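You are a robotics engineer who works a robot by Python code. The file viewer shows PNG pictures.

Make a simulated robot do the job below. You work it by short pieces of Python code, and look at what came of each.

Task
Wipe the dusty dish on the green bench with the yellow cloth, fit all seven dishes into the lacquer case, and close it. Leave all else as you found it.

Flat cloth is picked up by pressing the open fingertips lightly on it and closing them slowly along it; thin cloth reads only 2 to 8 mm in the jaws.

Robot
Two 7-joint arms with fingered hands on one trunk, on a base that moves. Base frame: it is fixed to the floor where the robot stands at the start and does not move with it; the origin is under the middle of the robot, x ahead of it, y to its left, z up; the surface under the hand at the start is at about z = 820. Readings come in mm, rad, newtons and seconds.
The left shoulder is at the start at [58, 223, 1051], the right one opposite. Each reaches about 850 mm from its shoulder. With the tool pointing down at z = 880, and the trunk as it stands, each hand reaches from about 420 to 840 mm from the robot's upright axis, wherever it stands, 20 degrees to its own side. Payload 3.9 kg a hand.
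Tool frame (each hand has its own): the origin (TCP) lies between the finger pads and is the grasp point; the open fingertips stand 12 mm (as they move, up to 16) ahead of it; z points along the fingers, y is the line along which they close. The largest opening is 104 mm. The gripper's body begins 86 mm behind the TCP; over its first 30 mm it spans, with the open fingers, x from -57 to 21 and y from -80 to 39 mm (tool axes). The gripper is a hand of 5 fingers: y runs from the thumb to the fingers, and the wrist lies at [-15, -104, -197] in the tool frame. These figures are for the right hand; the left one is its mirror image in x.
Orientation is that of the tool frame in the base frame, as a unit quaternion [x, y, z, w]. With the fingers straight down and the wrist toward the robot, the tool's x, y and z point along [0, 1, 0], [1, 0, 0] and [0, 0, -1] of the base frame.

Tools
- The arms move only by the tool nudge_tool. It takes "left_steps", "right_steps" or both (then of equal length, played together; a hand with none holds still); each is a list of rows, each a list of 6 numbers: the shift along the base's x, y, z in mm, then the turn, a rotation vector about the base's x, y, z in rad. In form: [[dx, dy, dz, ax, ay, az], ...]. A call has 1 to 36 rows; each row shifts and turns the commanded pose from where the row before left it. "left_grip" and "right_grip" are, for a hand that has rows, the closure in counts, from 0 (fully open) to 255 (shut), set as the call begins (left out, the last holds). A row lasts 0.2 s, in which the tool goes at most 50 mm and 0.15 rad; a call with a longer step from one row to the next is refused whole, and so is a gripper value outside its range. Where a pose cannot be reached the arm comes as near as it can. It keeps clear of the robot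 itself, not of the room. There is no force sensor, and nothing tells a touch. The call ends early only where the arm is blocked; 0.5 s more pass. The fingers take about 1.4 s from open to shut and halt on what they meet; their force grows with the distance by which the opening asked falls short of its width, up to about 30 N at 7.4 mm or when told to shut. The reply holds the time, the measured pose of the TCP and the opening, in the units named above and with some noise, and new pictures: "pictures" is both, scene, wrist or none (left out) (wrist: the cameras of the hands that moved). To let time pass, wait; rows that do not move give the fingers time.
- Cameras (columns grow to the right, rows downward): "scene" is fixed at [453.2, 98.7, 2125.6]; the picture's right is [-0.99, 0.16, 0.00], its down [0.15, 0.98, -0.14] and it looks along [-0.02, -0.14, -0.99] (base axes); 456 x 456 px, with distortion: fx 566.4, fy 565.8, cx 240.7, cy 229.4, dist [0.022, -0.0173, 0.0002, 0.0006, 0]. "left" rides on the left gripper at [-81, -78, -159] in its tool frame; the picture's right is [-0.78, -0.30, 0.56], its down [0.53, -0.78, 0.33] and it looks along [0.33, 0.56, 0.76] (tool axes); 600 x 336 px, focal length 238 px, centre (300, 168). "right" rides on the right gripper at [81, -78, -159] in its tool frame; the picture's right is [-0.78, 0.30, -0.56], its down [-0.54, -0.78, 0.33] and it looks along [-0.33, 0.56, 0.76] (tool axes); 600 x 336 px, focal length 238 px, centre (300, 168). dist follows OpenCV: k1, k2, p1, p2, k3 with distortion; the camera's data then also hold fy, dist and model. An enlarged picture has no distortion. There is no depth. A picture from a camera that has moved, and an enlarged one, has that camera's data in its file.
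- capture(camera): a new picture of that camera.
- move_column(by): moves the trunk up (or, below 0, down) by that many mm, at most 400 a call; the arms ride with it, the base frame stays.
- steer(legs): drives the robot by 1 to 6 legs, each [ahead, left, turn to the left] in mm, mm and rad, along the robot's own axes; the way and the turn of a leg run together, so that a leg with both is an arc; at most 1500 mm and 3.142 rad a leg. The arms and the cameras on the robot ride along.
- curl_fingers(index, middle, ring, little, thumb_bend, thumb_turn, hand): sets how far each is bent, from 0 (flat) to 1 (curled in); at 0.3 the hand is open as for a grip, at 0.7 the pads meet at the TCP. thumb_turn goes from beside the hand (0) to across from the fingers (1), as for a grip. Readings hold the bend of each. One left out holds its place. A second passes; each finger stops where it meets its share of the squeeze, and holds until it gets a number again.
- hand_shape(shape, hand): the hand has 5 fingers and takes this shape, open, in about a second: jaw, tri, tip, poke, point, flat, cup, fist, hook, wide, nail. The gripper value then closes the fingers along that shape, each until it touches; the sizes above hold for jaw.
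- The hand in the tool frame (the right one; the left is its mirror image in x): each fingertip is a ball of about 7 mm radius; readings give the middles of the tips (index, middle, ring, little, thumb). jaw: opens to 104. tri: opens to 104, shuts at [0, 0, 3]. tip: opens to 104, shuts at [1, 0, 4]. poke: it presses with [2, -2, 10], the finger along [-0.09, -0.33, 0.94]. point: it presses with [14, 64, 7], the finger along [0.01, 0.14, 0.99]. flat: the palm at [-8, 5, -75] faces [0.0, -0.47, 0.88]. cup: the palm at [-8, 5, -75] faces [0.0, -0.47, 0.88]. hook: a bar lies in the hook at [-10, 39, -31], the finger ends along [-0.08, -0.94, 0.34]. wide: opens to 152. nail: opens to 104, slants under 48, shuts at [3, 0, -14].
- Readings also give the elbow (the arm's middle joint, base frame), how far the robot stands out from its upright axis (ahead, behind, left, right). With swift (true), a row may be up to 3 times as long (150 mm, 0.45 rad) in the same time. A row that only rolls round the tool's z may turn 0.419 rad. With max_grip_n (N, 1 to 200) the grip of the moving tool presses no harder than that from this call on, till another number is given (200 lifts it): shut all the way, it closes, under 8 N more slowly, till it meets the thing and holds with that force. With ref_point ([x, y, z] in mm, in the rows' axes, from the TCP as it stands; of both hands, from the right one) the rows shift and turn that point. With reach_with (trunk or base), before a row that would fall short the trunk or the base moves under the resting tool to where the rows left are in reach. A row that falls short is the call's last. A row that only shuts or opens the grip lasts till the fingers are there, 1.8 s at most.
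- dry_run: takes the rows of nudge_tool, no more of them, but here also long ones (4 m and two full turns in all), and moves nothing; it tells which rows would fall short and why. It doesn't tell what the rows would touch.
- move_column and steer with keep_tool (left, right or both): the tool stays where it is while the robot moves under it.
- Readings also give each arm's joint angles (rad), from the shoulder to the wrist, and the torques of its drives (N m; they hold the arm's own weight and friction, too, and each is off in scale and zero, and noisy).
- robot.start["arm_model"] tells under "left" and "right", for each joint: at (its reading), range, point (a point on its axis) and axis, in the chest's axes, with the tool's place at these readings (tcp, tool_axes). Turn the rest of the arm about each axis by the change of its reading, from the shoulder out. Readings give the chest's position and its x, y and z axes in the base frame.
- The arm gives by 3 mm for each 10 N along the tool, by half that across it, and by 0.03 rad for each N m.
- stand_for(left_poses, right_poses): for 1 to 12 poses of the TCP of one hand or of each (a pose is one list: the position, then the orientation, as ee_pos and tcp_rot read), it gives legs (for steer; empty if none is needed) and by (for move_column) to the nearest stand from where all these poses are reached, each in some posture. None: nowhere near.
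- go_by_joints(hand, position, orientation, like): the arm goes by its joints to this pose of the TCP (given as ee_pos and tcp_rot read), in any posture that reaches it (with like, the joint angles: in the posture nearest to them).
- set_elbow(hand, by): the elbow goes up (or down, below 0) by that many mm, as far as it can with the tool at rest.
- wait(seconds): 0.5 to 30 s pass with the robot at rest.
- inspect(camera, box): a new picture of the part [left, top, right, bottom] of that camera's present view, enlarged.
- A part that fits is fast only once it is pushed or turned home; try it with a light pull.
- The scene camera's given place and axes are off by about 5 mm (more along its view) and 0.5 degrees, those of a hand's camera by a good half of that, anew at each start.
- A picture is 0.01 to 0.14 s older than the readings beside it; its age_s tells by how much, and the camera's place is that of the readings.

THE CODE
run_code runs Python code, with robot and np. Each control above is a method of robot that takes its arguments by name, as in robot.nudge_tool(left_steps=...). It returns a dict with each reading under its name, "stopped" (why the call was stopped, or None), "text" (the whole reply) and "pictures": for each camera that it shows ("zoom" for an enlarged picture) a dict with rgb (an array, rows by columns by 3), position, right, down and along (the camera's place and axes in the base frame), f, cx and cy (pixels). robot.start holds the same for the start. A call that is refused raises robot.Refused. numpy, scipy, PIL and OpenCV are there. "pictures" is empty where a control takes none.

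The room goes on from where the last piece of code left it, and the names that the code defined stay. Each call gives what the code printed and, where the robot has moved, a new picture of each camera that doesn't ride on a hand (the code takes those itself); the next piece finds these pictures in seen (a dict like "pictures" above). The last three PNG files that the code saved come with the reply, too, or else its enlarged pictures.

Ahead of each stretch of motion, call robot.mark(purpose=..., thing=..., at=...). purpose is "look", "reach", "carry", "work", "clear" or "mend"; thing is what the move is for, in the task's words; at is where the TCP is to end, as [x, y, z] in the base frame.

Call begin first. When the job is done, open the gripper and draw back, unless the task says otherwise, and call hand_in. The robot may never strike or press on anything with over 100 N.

Request:
begin()

```text
The code runs in /workdir/runs/start0.
time_s: 0.0
left_ee_pos: [584.2, 20.8, 1057.5]
left_tcp_rot: [0.707, 0.707, 0.0, -0.001]
left_grip_width: 103.6
left_shape: jaw
left_bend: [0.3, 0.3, 0.3, 0.3, 0.3, 0.97]
left_fingertips: [[-5.9, 58.6, 3.1], [11.5, 59.2, 3.9], [27.3, 59.6, -0.5], [43.2, 56.7, -18.6], [-0.2, -59.3, 2.3]]
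left_joint angles: [1.733, 0.133, -0.855, 1.428, 0.78, -1.951, 0.89]
left_joint torques: [17.14, -0.13, 4.45, 1.26, -0.72, 0.43, 0.11]
left_elbow: [382.6, 251.6, 1060.5]
right_ee_pos: [412.3, -411.6, 951.5]
right_tcp_rot: [0.707, 0.707, 0.0, -0.001]
right_grip_width: 103.6
right_shape: jaw
right_bend: [0.3, 0.3, 0.3, 0.3, 0.3, 0.97]
right_fingertips: [[6.0, 58.6, 2.8], [-10.9, 58.9, 4.5], [-27.9, 58.3, -0.3], [-42.5, 56.8, -19.0], [0.3, -58.9, 2.3]]
right_joint angles: [0.585, 2.009, -0.335, 2.15, 1.662, -0.866, 0.522]
right_joint torques: [4.75, 9.84, 5.85, -2.93, -0.23, 0.69, -0.01]
right_elbow: [21.7, -520.1, 1177.6]
trunk travel left (down, up): [-175.0, 216.0]
robot x, y, heading: [2.7, -4.5, -0.005]
stands out: [659.0, 424.0, 324.0, 600.0]
chest position: [19.8, -2.3, 1056.2]
chest axes: [[0.9858, 0.0003, -0.1679], [0.0, 1.0, 0.0019], [0.1679, -0.0018, 0.9858]]
at 0 s; pictures: scene
```

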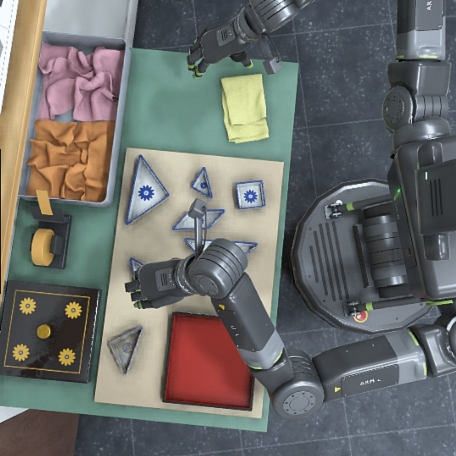

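```python
print(robot.start.keys())
for k,v in robot.start.items():
    if k not in('pictures','text'): print(k,v)
p=robot.start['pictures']['scene']
print({k:v for k,v in p.items() if k!='rgb'})
from PIL import Image
r=robot.inspect(camera='scene',box=[0,0,456,456]); z=r['pictures']['zoom']; print(z['rgb'].shape,{k:v for k,v in z.items() if k!='rgb'})
Image.fromarray(z['rgb']).save('a.png')
r=robot.inspect(camera='scene',box=[100,130,290,320]); z=r['pictures']['zoom'];Image.fromarray(z['rgb']).save('b.png')
r=robot.inspect(camera='scene',box=[90,250,280,440]); z=r['pictures']['zoom'];Image.fromarray(z['rgb']).save('c.png')
```

```text
dict_keys(['stopped', 'text', 'time_s', 'left_ee_pos', 'left_tcp_rot', 'left_grip_width', 'left_shape', 'left_bend', 'left_fingertips', 'left_joint angles', 'left_joint torques', 'left_elbow', 'right_ee_pos', 'right_tcp_rot', 'right_grip_width', 'right_shape', 'right_bend', 'right_fingertips', 'right_joint angles', 'right_joint torques', 'right_elbow', 'trunk travel left (down, up)', 'robot x, y, heading', 'stands out', 'chest position', 'chest axes', 'pictures', 'arm_model'])
stopped None
time_s 0.0
left_ee_pos [584.2, 20.8, 1057.5]
left_tcp_rot [0.707, 0.707, 0.0, -0.001]
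left_grip_width 103.6
left_shape jaw
left_bend [0.3, 0.3, 0.3, 0.3, 0.3, 0.97]
left_fingertips [[-5.9, 58.6, 3.1], [11.5, 59.2, 3.9], [27.3, 59.6, -0.5], [43.2, 56.7, -18.6], [-0.2, -59.3, 2.3]]
left_joint angles [1.733, 0.133, -0.855, 1.428, 0.78, -1.951, 0.89]
left_joint torques [17.14, -0.13, 4.45, 1.26, -0.72, 0.43, 0.11]
left_elbow [382.6, 251.6, 1060.5]
right_ee_pos [412.3, -411.6, 951.5]
right_tcp_rot [0.707, 0.707, 0.0, -0.001]
right_grip_width 103.6
right_shape jaw
right_bend [0.3, 0.3, 0.3, 0.3, 0.3, 0.97]
right_fingertips [[6.0, 58.6, 2.8], [-10.9, 58.9, 4.5], [-27.9, 58.3, -0.3], [-42.5, 56.8, -19.0], [0.3, -58.9, 2.3]]
right_joint angles [0.585, 2.009, -0.335, 2.15, 1.662, -0.866, 0.522]
right_joint torques [4.75, 9.84, 5.85, -2.93, -0.23, 0.69, -0.01]
right_elbow [21.7, -520.1, 1177.6]
trunk travel left (down, up) [-175.0, 216.0]
robot x, y, heading [2.7, -4.5, -0.005]
stands out [659.0, 424.0, 324.0, 600.0]
chest position [19.8, -2.3, 1056.2]
chest axes [[0.9858, 0.0003, -0.1679], [0.0, 1.0, 0.0019], [0.1679, -0.0018, 0.9858]]
arm_model {'left': {'at': [1.73294, 0.13195, -0.85469, 1.42785, 0.77964, -1.9511, 0.89082], 'range': [[-1.15192, 2.96706], [-0.40143, 2.56563], [-2.56563, 2.56563], [0.03491, 2.51327], [-2.86234, 2.86234], [-2.00713, 2.00713], [-3.00197, 3.00197]], 'point': [[38.5, 155.5, 0.2], [38.5, 225.0, 0.0], [134.6, 237.9, 15.9], [358.7, 253.2, 66.1], [390.7, 188.2, 133.4], [417.5, 40.1, 273.5], [457.5, 40.0, 235.8]], 'axis': [[-0.0003, -1.0, 0.0018], [-0.1629, 0.0019, 0.9866], [-0.9781, -0.1315, -0.1612], [0.2078, -0.6522, -0.729], [-0.1302, 0.7202, -0.6814], [-0.5337, -0.6301, -0.564], [-0.7276, 0.0021, 0.686]], 'slides': [False, False, False, False, False, False, False], 'tcp': [553.6, 24.6, 96.7], 'tool_axes': [[0.0003, 1.0, -0.0028], [0.9858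, 0.0001, 0.1682], [0.1682, -0.0028, -0.9858]]}, 'right': {'at': [0.58399, 2.00835, -0.33441, 2.1499, 1.66138, -0.86621, 0.52116], 'range': [[-1.15192, 2.96706], [-0.40143, 2.56563], [-2.56563, 2.56563], [0.03491, 2.51327], [-2.86234, 2.86234], [-2.00713, 2.00713], [-3.00197, 3.00197]], 'point': [[38.4, -151.6, 0.7], [38.3, -221.1, 0.8], [15.3, -310.0, 35.7], [-19.4, -520.3, 122.6], [76.5, -500.3, 135.0], [266.7, -422.4, 142.3], [306.7, -422.5, 104.5]], 'axis': [[-0.0003, -1.0, 0.0018], [-0.8334, -0.0008, -0.5526], [-0.2345, -0.905, 0.3549], [-0.1991, 0.402, 0.8937], [0.9247, 0.3791, 0.0355], [0.3412, -0.8664, 0.3645], [0.7276, -0.002, -0.686]], 'slides': [False, False, False, False, False, False, False], 'tcp': [402.8, -407.9, -34.6], 'tool_axes': [[0.0003, 1.0, -0.0026], [0.9857, 0.0001, 0.1683], [0.1683, -0.0026, -0.9857]]}}
{'position': array([ 453.2,   98.7, 2125.6]), 'right': array([-0.9878,  0.1555,  0.    ]), 'down': array([ 0.154 ,  0.9779, -0.1417]), 'along': array([-0.022 , -0.14  , -0.9899]), 'f': 566.4, 'cx': 240.7, 'cy': 229.4, 'fy': 565.8, 'dist': array([ 0.022 , -0.0173,  0.0002,  0.0006,  0.    ]), 'model': 'radial', 'age_s': 0.071}
(456, 456, 3) {'position': array([ 453.2,   98.7, 2125.6]), 'right': array([-0.9878,  0.1555,  0.    ]), 'down': array([ 0.154 ,  0.9779, -0.1417]), 'along': array([-0.022 , -0.14  , -0.9899]), 'f': 567.5, 'cx': 240.4, 'cy': 229.3, 'age_s': 0.071}
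at 0 s; pictures: a.png, b.png, c.png
```

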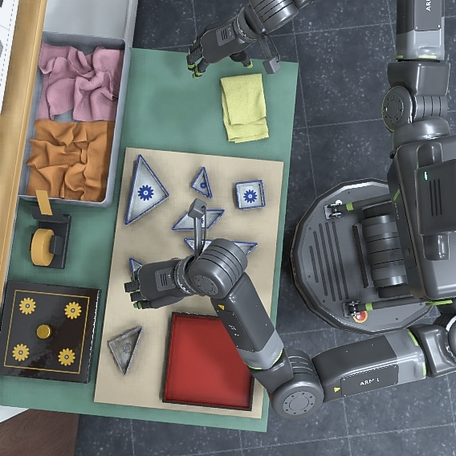

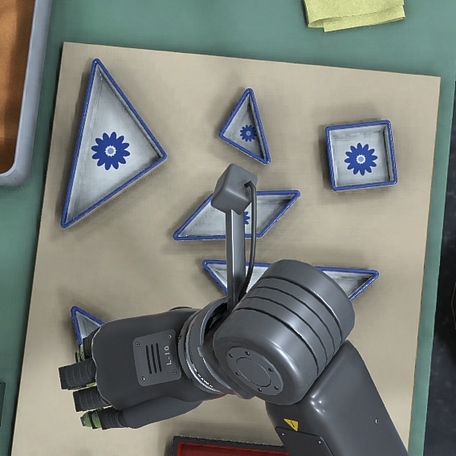

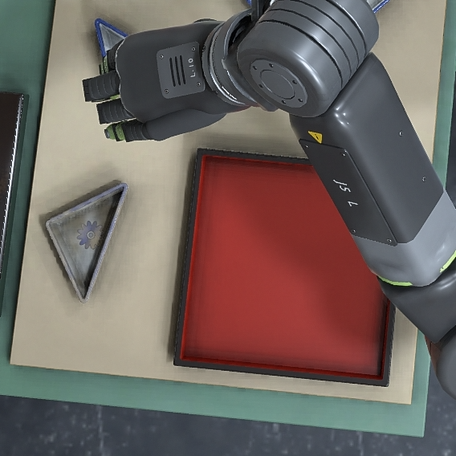

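```python
import cv2
def save(p,n,s=1):
    im=Image.fromarray(p['rgb'])
    if s!=1: im=im.resize((int(im.width*s),int(im.height*s)),Image.LANCZOS)
    im.save(n)
L0=robot.capture(camera='left')['pictures']['left']; R0=robot.capture(camera='right')['pictures']['right']
print({k:v for k,v in L0.items() if k!='rgb'})
save(L0,'a.png',2); save(R0,'b.png',2)
z=robot.inspect(camera='scene',box=[0,270,120,390])['pictures']['zoom']; save(z,'c.png',2)
```

```text
{'position': array([ 505.6,  -61.2, 1217.8]), 'right': array([-0.2971, -0.7749, -0.5579]), 'down': array([-0.7769,  0.5359, -0.3305]), 'along': array([ 0.5551,  0.3352, -0.7613]), 'f': 238.0, 'cx': 300.0, 'cy': 168.0, 'age_s': 0.032}
at 0 s; pictures: a.png, b.png, c.png
```

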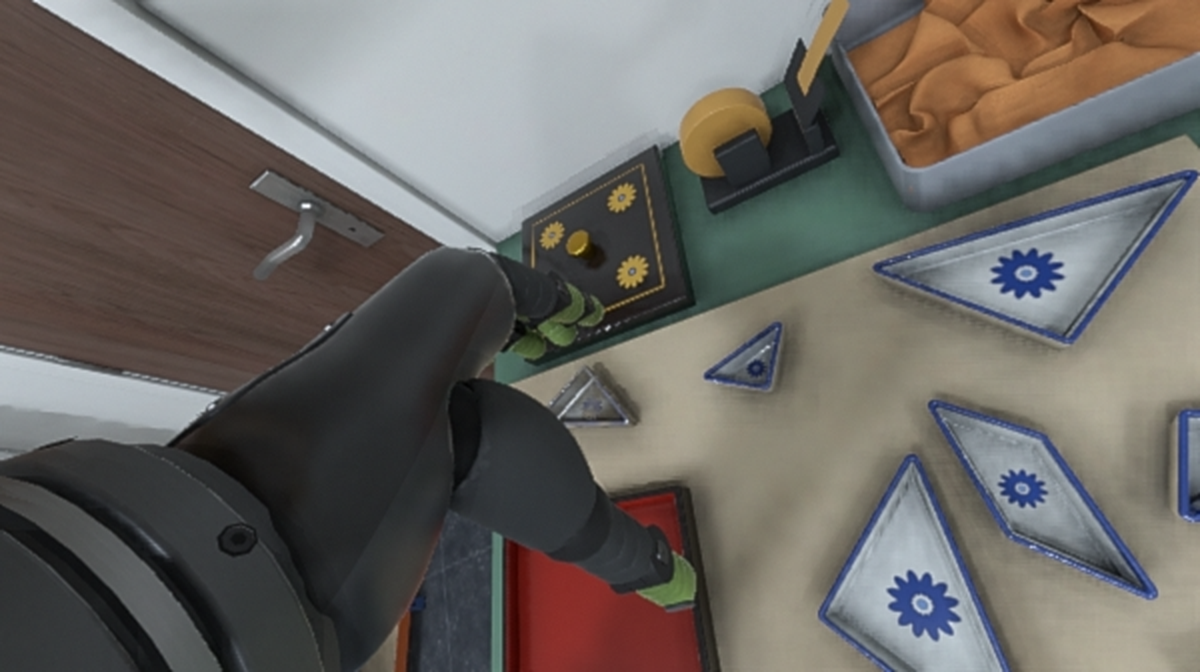

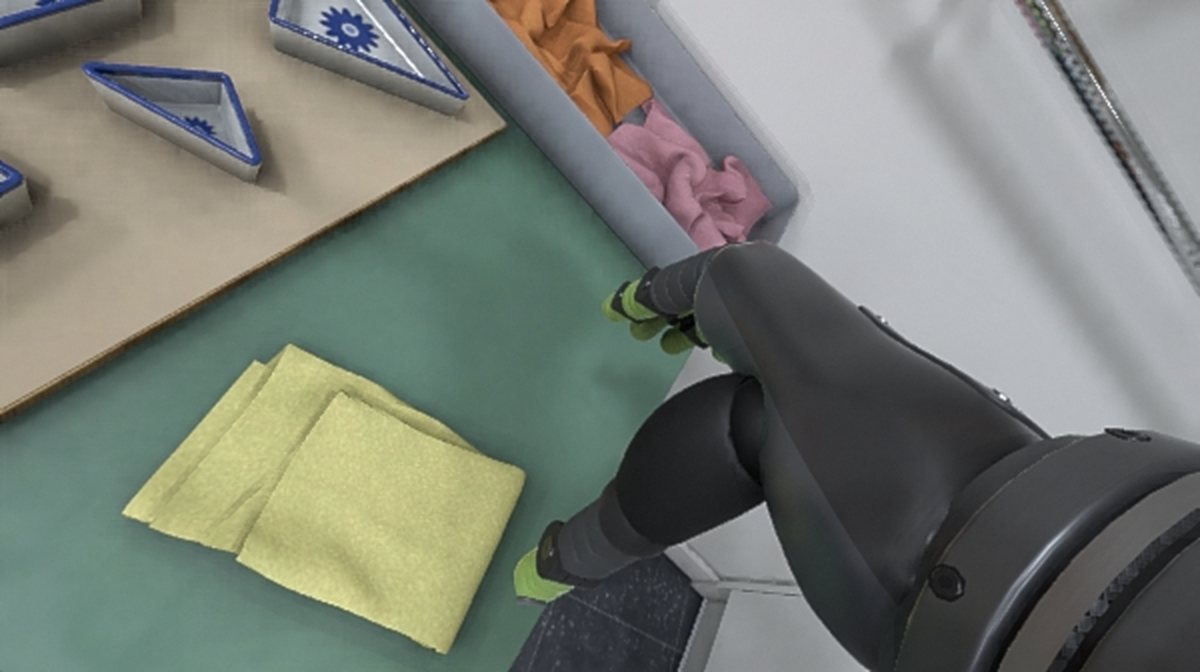

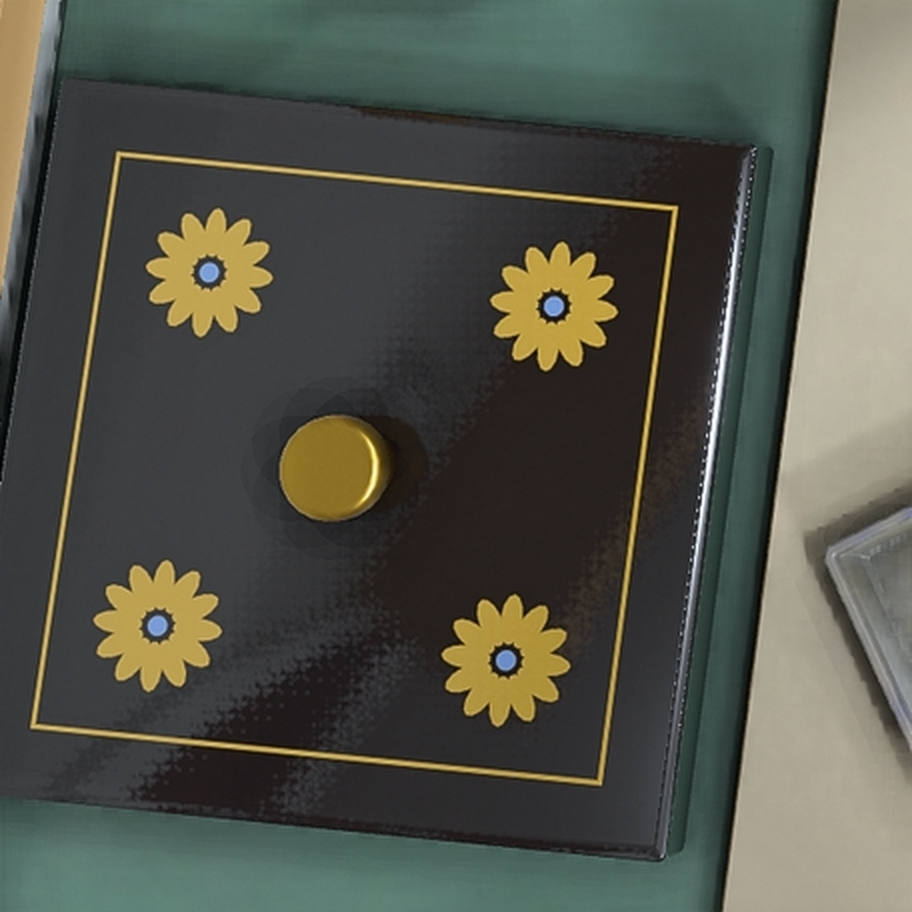

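```python
from scipy.spatial.transform import Rotation as Rot
def ray(p,u,v):
    x=(u-p['cx'])/p['f']; y=(v-p['cy'])/p.get('fy',p['f'])
    if 'dist' in p:
        K=np.array([[p['f'],0,p['cx']],[0,p['fy'],p['cy']],[0,0,1.]])
        x,y=cv2.undistortPoints(np.array([[[u,v]]],float),K,np.array(p['dist']))[0,0]
    d=p['along']+x*p['right']+y*p['down']; return d/np.linalg.norm(d)
def onz(p,u,v,z):
    d=ray(p,u,v); return p['position']+d*(z-p['position'][2])/d[2]
def proj(p,X):
    d=np.asarray(X,float)-p['position']; z=d@p['along']; x=d@p['right']/z; y=d@p['down']/z
    if 'dist' in p:
        k=p['dist']; r2=x*x+y*y; s=1+k[0]*r2+k[1]*r2*r2
        x,y=x*s+2*k[2]*x*y+k[3]*(r2+2*x*x),y*s+k[2]*(r2+2*y*y)+2*k[3]*x*y
    return np.stack([p['cx']+p['f']*x,p['cy']+p.get('fy',p['f'])*y],-1)
def tri(obs):
    A=np.zeros((3,3));b=np.zeros(3)
    for p,u,v in obs:
        d=ray(p,u,v);M=np.eye(3)-np.outer(d,d);A+=M;b+=M@p['position']
    X=np.linalg.solve(A,b)
    return X,[float(np.linalg.norm(np.cross(X-p['position'],ray(p,u,v)))) for p,u,v in obs]
def zoom(cam,box):
    return robot.inspect(camera=cam,box=[int(b) for b in box])['pictures']['zoom']
np.set_printoptions(precision=1,suppress=True)
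S0=robot.start['pictures']['scene']
Z={}
Z['s_dust']=zoom('scene',[88,310,164,386]); save(Z['s_dust'],'a.png',2)
Z['l_dust']=zoom('left',[250,165,350,221]); save(Z['l_dust'],'b.png',2)
Z['l_lid']=zoom('left',[230,60,430,200]); save(Z['l_lid'],'c.png',2)
for k in Z: print(k,Z[k]['rgb'].shape,Z[k]['f'],Z[k]['cx'],Z[k]['cy'])
```

```text
s_dust (456, 456, 3) 3403.1 916.0 -484.0
l_dust (336, 600, 3) 1427.9 300.0 18.0
l_lid (336, 600, 3) 571.2 228.0 259.2
at 0 s; pictures: a.png, b.png, c.png
```

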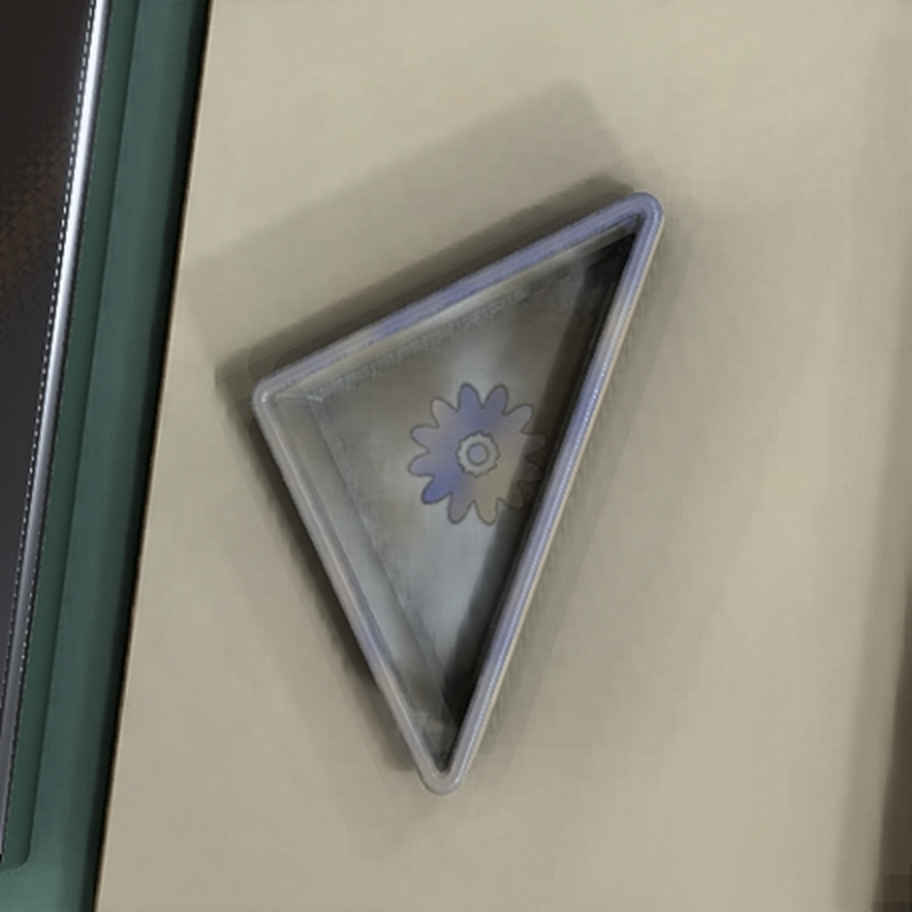

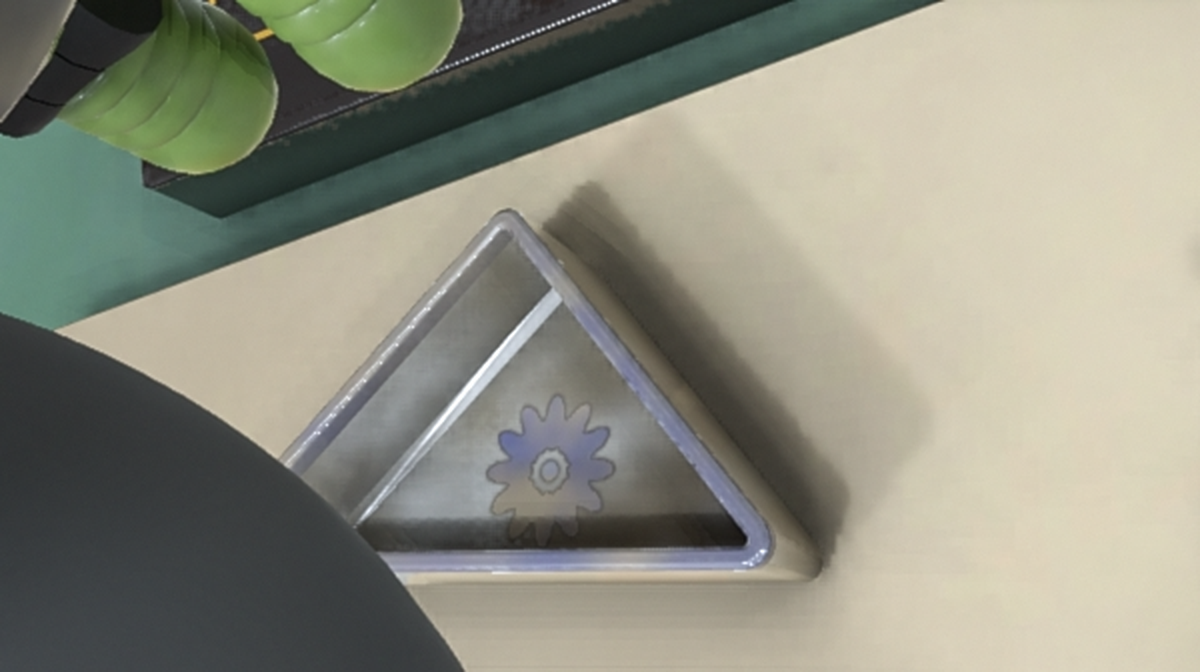

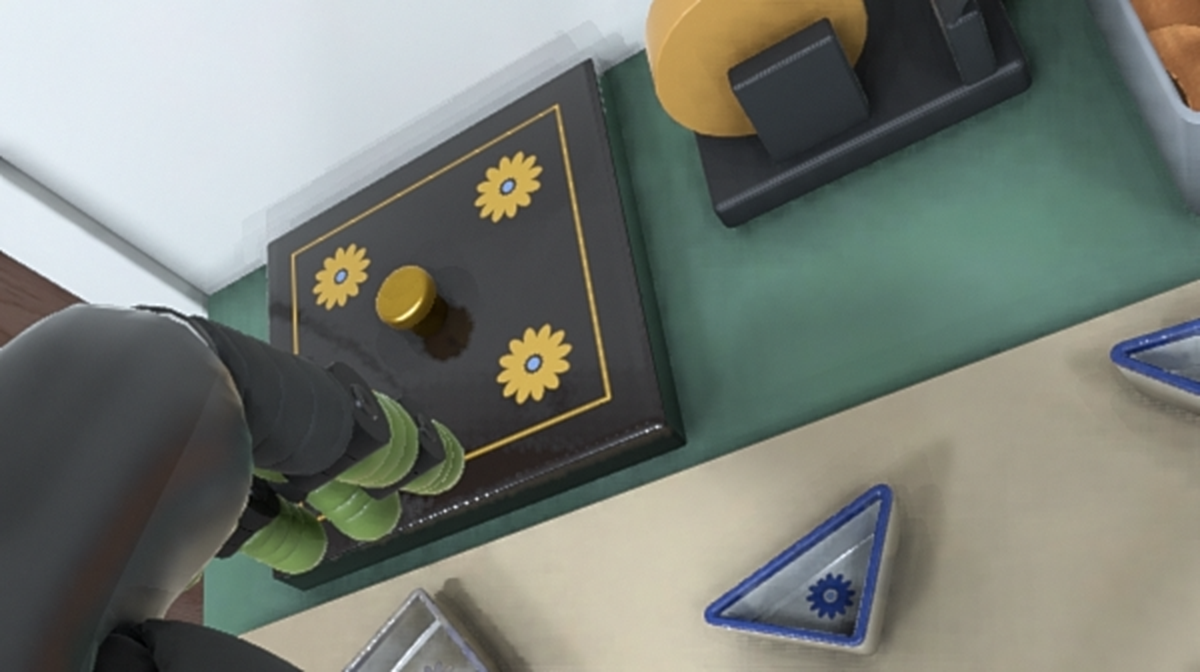

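```python
Z['s_A']=zoom('scene',[110,145,200,235]); save(Z['s_A'],'a.png',2)
Z['s_B']=zoom('scene',[180,150,280,250]); save(Z['s_B'],'b.png',2)
Z['l_A']=zoom('left',[400,70,600,182]); save(Z['l_A'],'c.png',2)
```

```text
at 0 s; pictures: a.png, b.png, c.png
```

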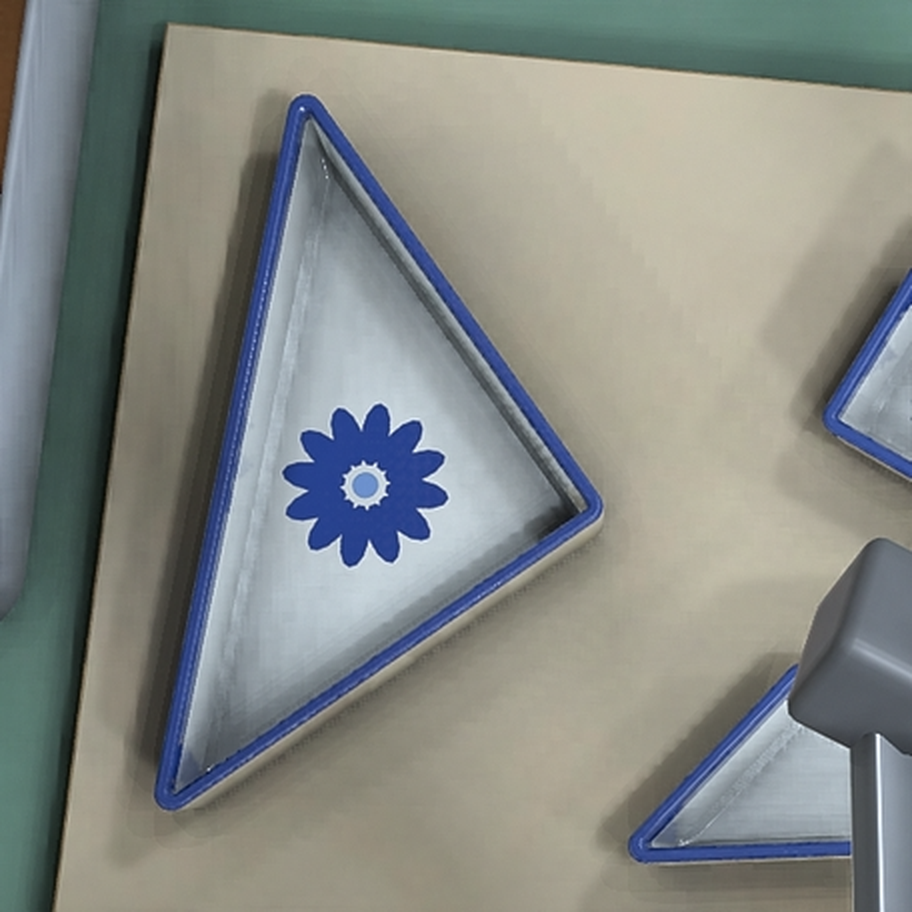

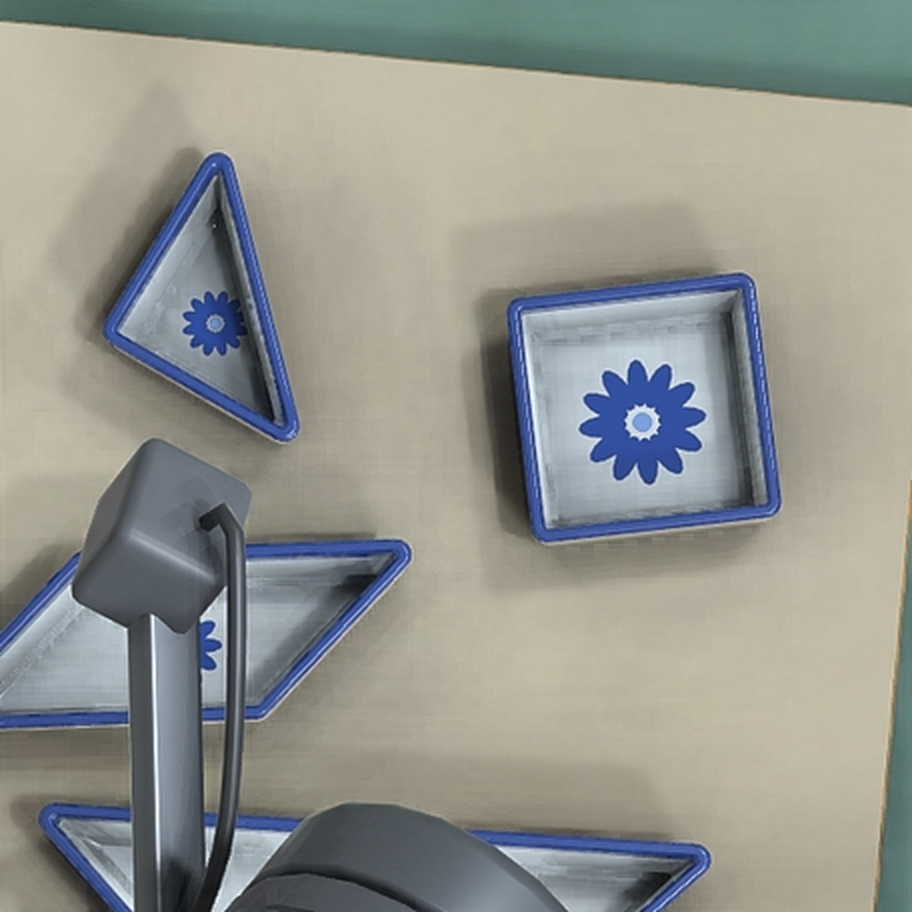

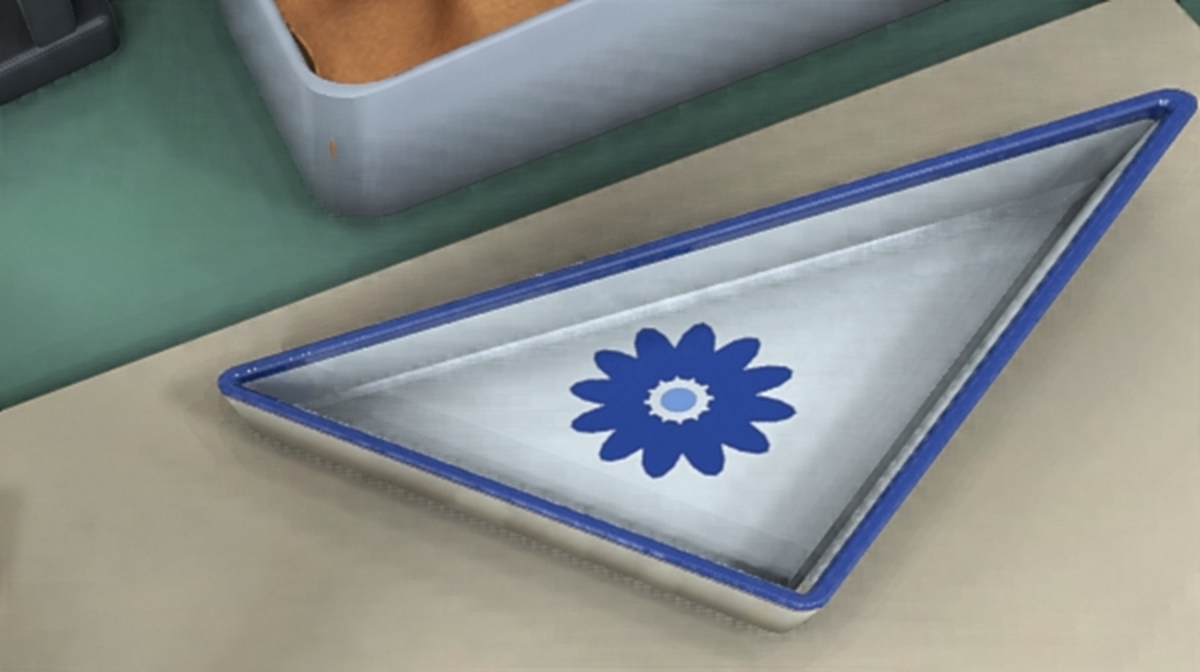

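```python
Z['l_B']=zoom('left',[380,190,600,336]); save(Z['l_B'],'a.png',2)
Z['r_A']=zoom('right',[0,0,260,146]); save(Z['r_A'],'b.png',2)
Z['l_case']=zoom('left',[220,225,420,336]); save(Z['l_case'],'c.png',2)
```

```text
at 0 s; pictures: a.png, b.png, c.png
```

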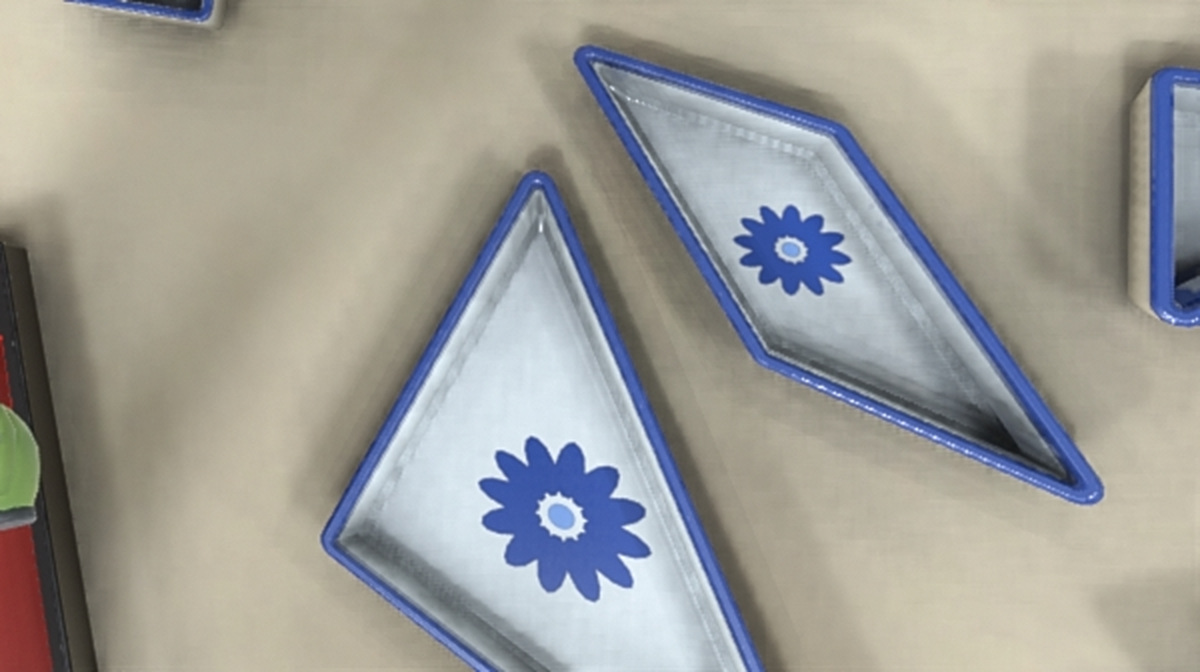

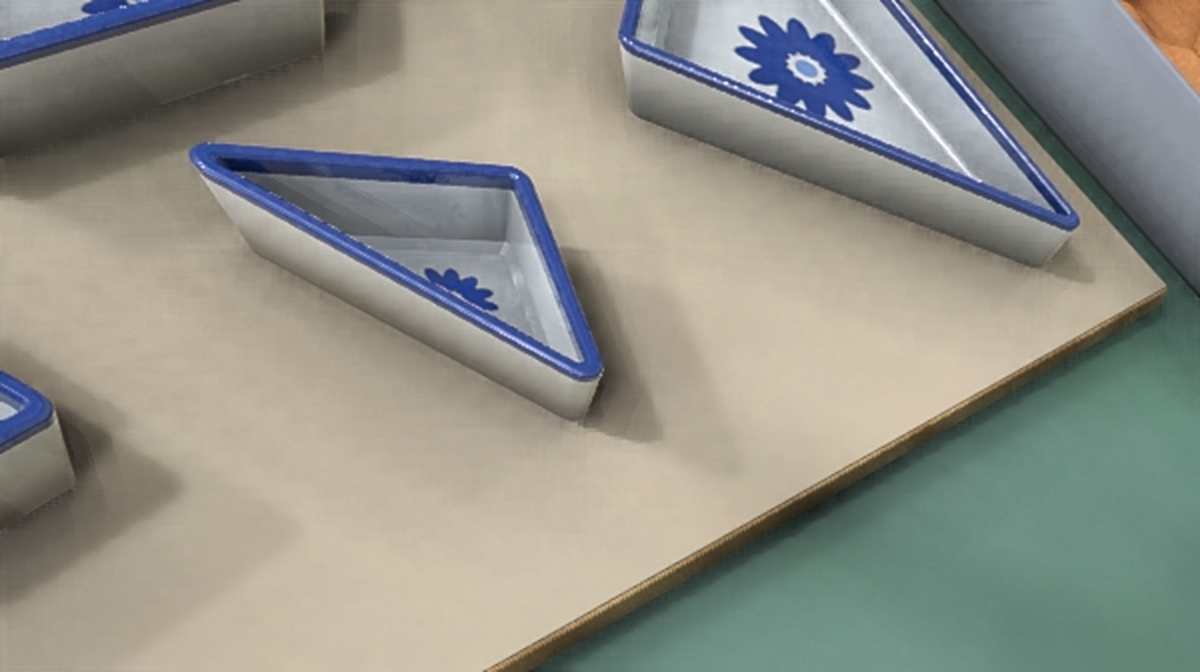

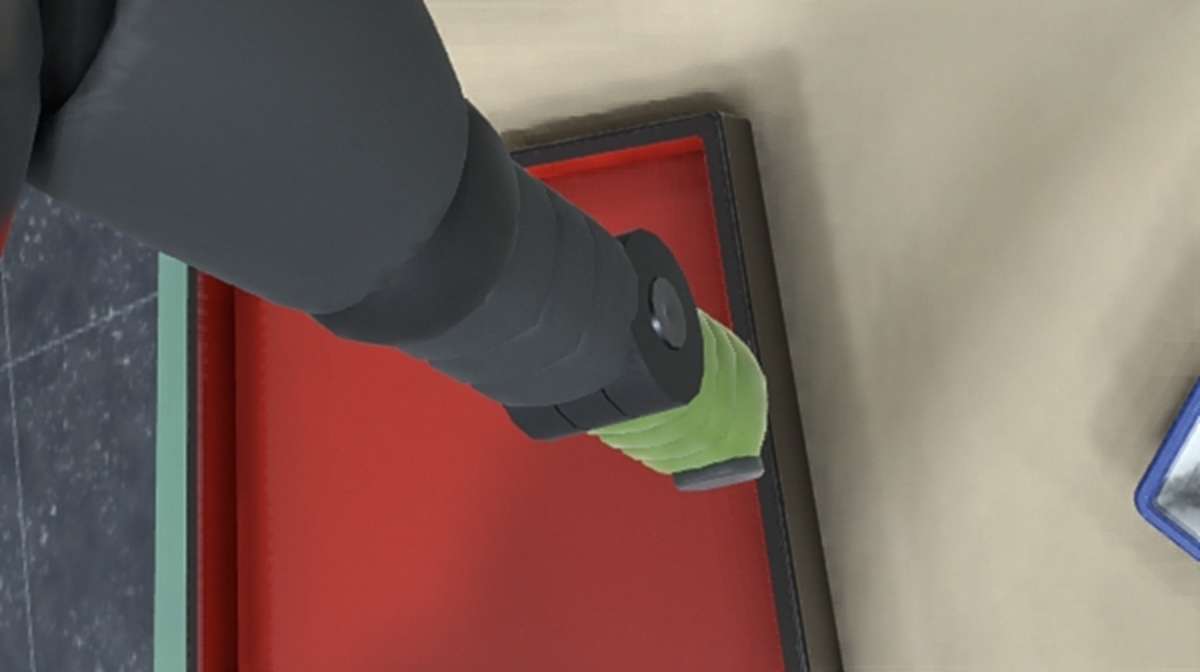

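```python
Z['s_case']=zoom('scene',[155,303,265,413]); save(Z['s_case'],'a.png',2)
Z['s_cloth']=zoom('scene',[200,62,290,152]); save(Z['s_cloth'],'b.png',2)
Z['r_cloth']=zoom('right',[30,160,330,336]); save(Z['r_cloth'],'c.png',2)
Z['s_lid']=zoom('scene',[0,270,120,390])
```

```text
at 0 s; pictures: a.png, b.png, c.png
```

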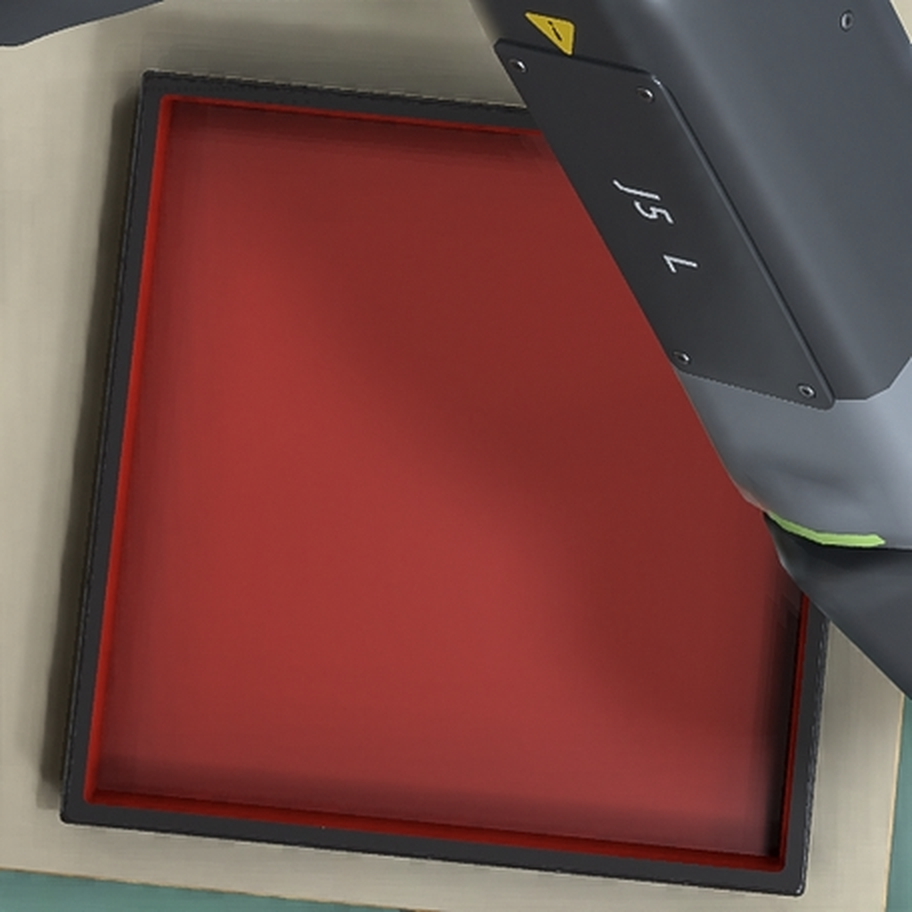

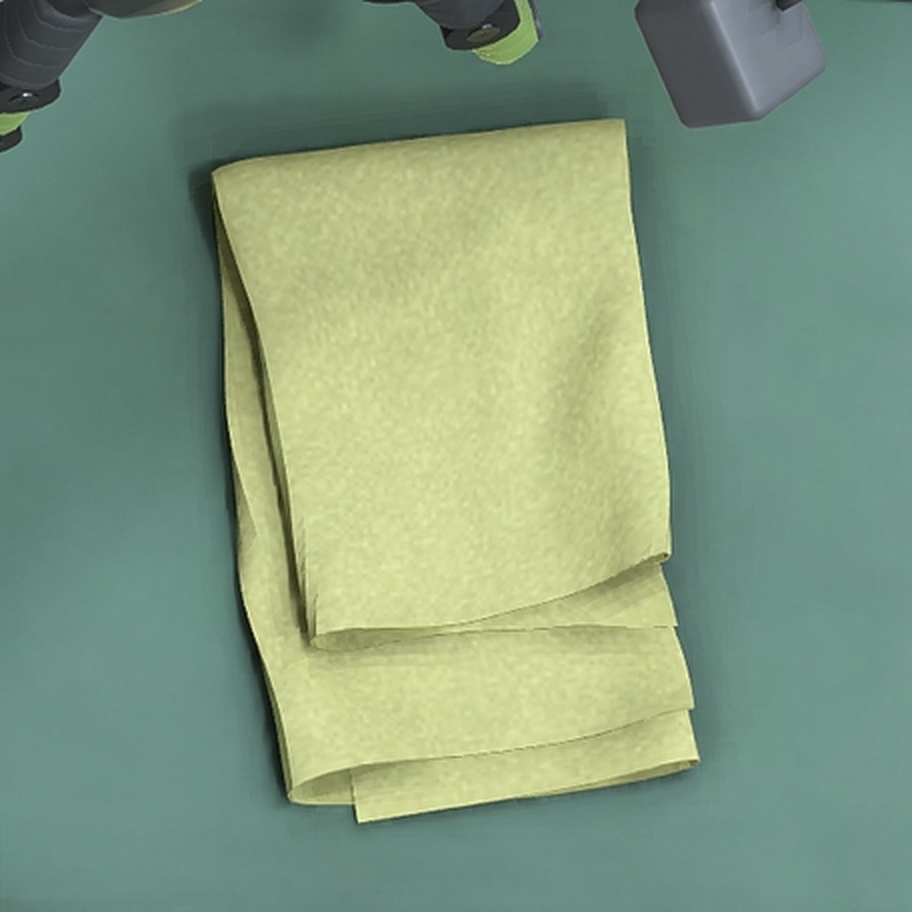

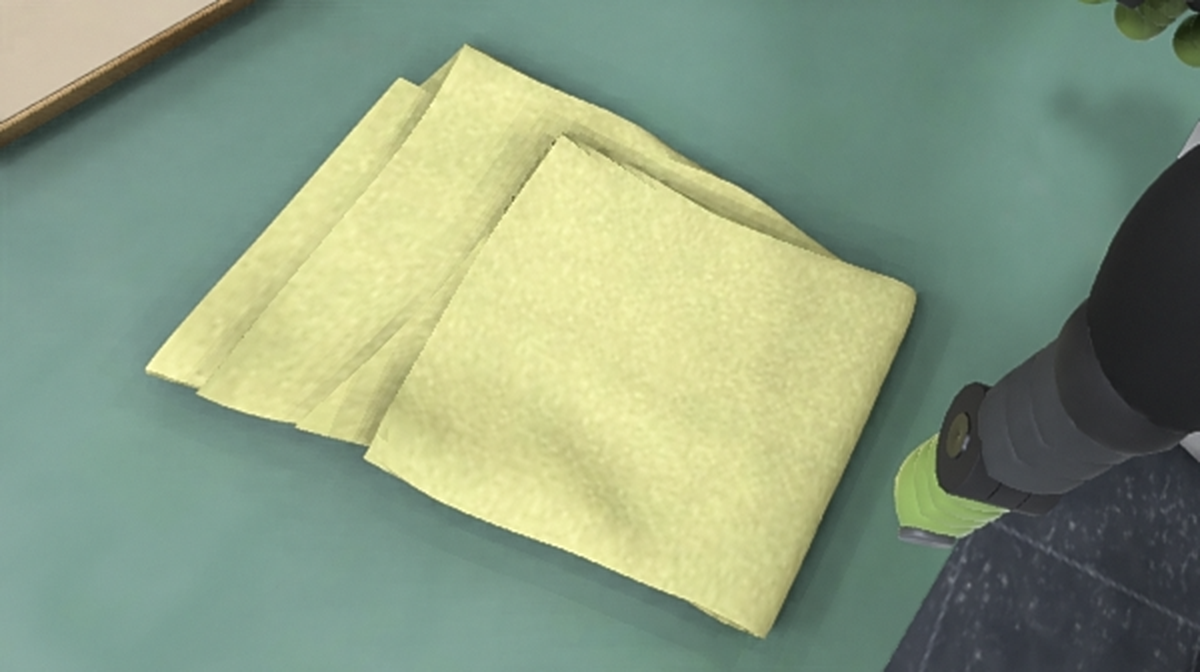

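```python
def T(name,*o):
    X,e=tri([(Z[k],u/2,v/2) for k,u,v in o]); print(name,X,np.array(e)); return X
T('A flower',('s_A',365,485),('l_A',678,400),('r_A',806,68))
T('A right',('s_A',591,510),('l_A',812,600),('r_A',630,38))
T('A top',('s_A',304,107),('l_A',1177,103),('r_A',1068,220))
T('A bot',('s_A',170,797),('l_A',232,383))
T('S1 right',('s_B',114,331),('r_A',518,177))
T('S1 top',('s_B',218,165),('r_A',590,370))
T('S1 bot',('s_B',287,431),('r_A',205,156))
T('board corner',('s_A',168,24),('r_A',1165,290))
T('P left',('s_A',642,849),('l_B',587,57))
T('P right',('s_B',398,551),('l_B',1085,490))
T('P obt',('s_B',260,712),('l_B',764,357))
T('B left',('s_B',52,816),('l_B',537,184))
T('dust right',('s_dust',265,398),('l_dust',506,222))
T('dust top',('s_dust',643,211),('l_dust',757,553))
T('dust flower',('s_dust',478,454),('l_dust',549,470))
T('case corner in',('s_case',163,95),('l_case',702,136))
T('case corner out',('s_case',144,71),('l_case',719,112))
T('knob',('s_lid',333,468),('l_lid',405,296))
T('lid fl1',('s_lid',209,272),('l_lid',507,187))
T('lid fl2',('s_lid',553,306),('l_lid',533,363))
T('lid fl3',('s_lid',157,625),('l_lid',341,276))
T('lid c',('s_lid',757,146),('l_lid',668,428))
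T('lid c2',('s_lid',63,79),('l_lid',591,59))
T('cloth1',('s_cloth',358,822),('r_cloth',401,78))
T('cloth2',('s_cloth',698,764),('r_cloth',147,371))
T('cloth3',('s_cloth',668,555),('r_cloth',365,458))
T('cloth4',('s_cloth',314,636),('r_cloth',562,136))
T('cloth5',('s_cloth',214,173),('r_cloth',915,292))
T('cloth6',('s_cloth',624,120),('r_cloth',763,637))
```

```text
A flower [ 627.2 -197.6  837.7] [4.4 2.5 2.6]
A right [ 574.7 -179.9  857.9] [3.8 2.1 2.3]
A top [ 626.3 -281.4  856.5] [5.3 1.8 3.7]
A bot [ 678.  -131.4  855.4] [2.7 2.7]
S1 right [ 516.6 -193.7  861.9] [2.1 2.1]
S1 top [ 484.6 -231.6  862.3] [2.2 2.2]
S1 bot [ 477.8 -162.2  862.1] [1.7 1.7]
board corner [ 657.5 -314.2  832.9] [4.5 4.5]
P left [571.2 -99.  887.6] [2.1 2.1]
P right [ 456.7 -128.1  847. ] [3.4 3.4]
P obt [497.4 -88.6 889.1] [2.5 2.5]
B left [546.7 -69.9 907.3] [0.7 0.7]
dust right [747.  124.3 859.2] [0.2 0.2]
dust top [673.5 102.  860.2] [0.9 0.9]
dust flower [713.4 140.8 841.5] [0.2 0.2]
case corner in [598.7  84.4 862.4] [0.5 0.5]
case corner out [602.6  77.5 862.2] [0.1 0.1]
knob [884.8  77.6 864.3] [1. 1.]
lid fl1 [921.4  15.7 844.5] [1.8 1.8]
lid fl2 [821.6  41.  847. ] [1.4 1.4]
lid fl3 [947.1 114.1 844.5] [1. 1.]
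lid c [757.5   3.9 843.2] [1.8 1.8]
lid c2 [960.8 -47.8 838.8] [2.1 2.1]
cloth1 [ 403.8 -286.3  838.6] [1.8 1.8]
cloth2 [ 326.4 -286.5  846.1] [0.5 0.5]
cloth3 [ 326.5 -330.2  865.9] [0.2 0.2]
cloth4 [ 406.7 -326.7  851.2] [3. 3.]
cloth5 [ 414.2 -439.6  845.9] [5.3 5.3]
cloth6 [ 328.5 -387.7  969.8] [3.8 3.8]
at 0 s; pictures: none, as the robot has not moved
```

```python
def tipsW(r,h):
    R=Rot.from_quat(r[h+'_tcp_rot']).as_matrix(); return np.array(r[h+'_fingertips'])@R.T+np.array(r[h+'_ee_pos'])
def draw(p,pts=(),n='a.png',s=2,polys=(),rad=None):
    im=cv2.resize(p['rgb'],None,fx=s,fy=s,interpolation=cv2.INTER_CUBIC).copy()
    for X in pts:
        q=proj(p,X)*s-0.5
        d=(np.asarray(X)-p['position'])@p['along']
        rr=3 if rad is None else rad*p['f']*s/d
        cv2.circle(im,(int(q[0]*16),int(q[1]*16)),int(rr*16),(255,0,255),1,cv2.LINE_AA,4)
    for P in polys:
        q=proj(p,np.array(P))*s-0.5
        cv2.polylines(im,[(q*16).astype(np.int32)],True,(0,255,255),1,cv2.LINE_AA,4)
    Image.fromarray(im).save(n)
Z['s_rh']=zoom('scene',[180,10,260,90]); draw(Z['s_rh'],tipsW(robot.start,'right'),'a.png',rad=7)
Z['s_lh']=zoom('scene',[110,250,190,330]); draw(Z['s_lh'],tipsW(robot.start,'left'),'b.png',rad=7)
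Z['l_f']=zoom('left',[200,120,460,320]); draw(Z['l_f'],tipsW(robot.start,'left'),'c.png',rad=7)
```

```text
at 0 s; pictures: a.png, b.png, c.png
```

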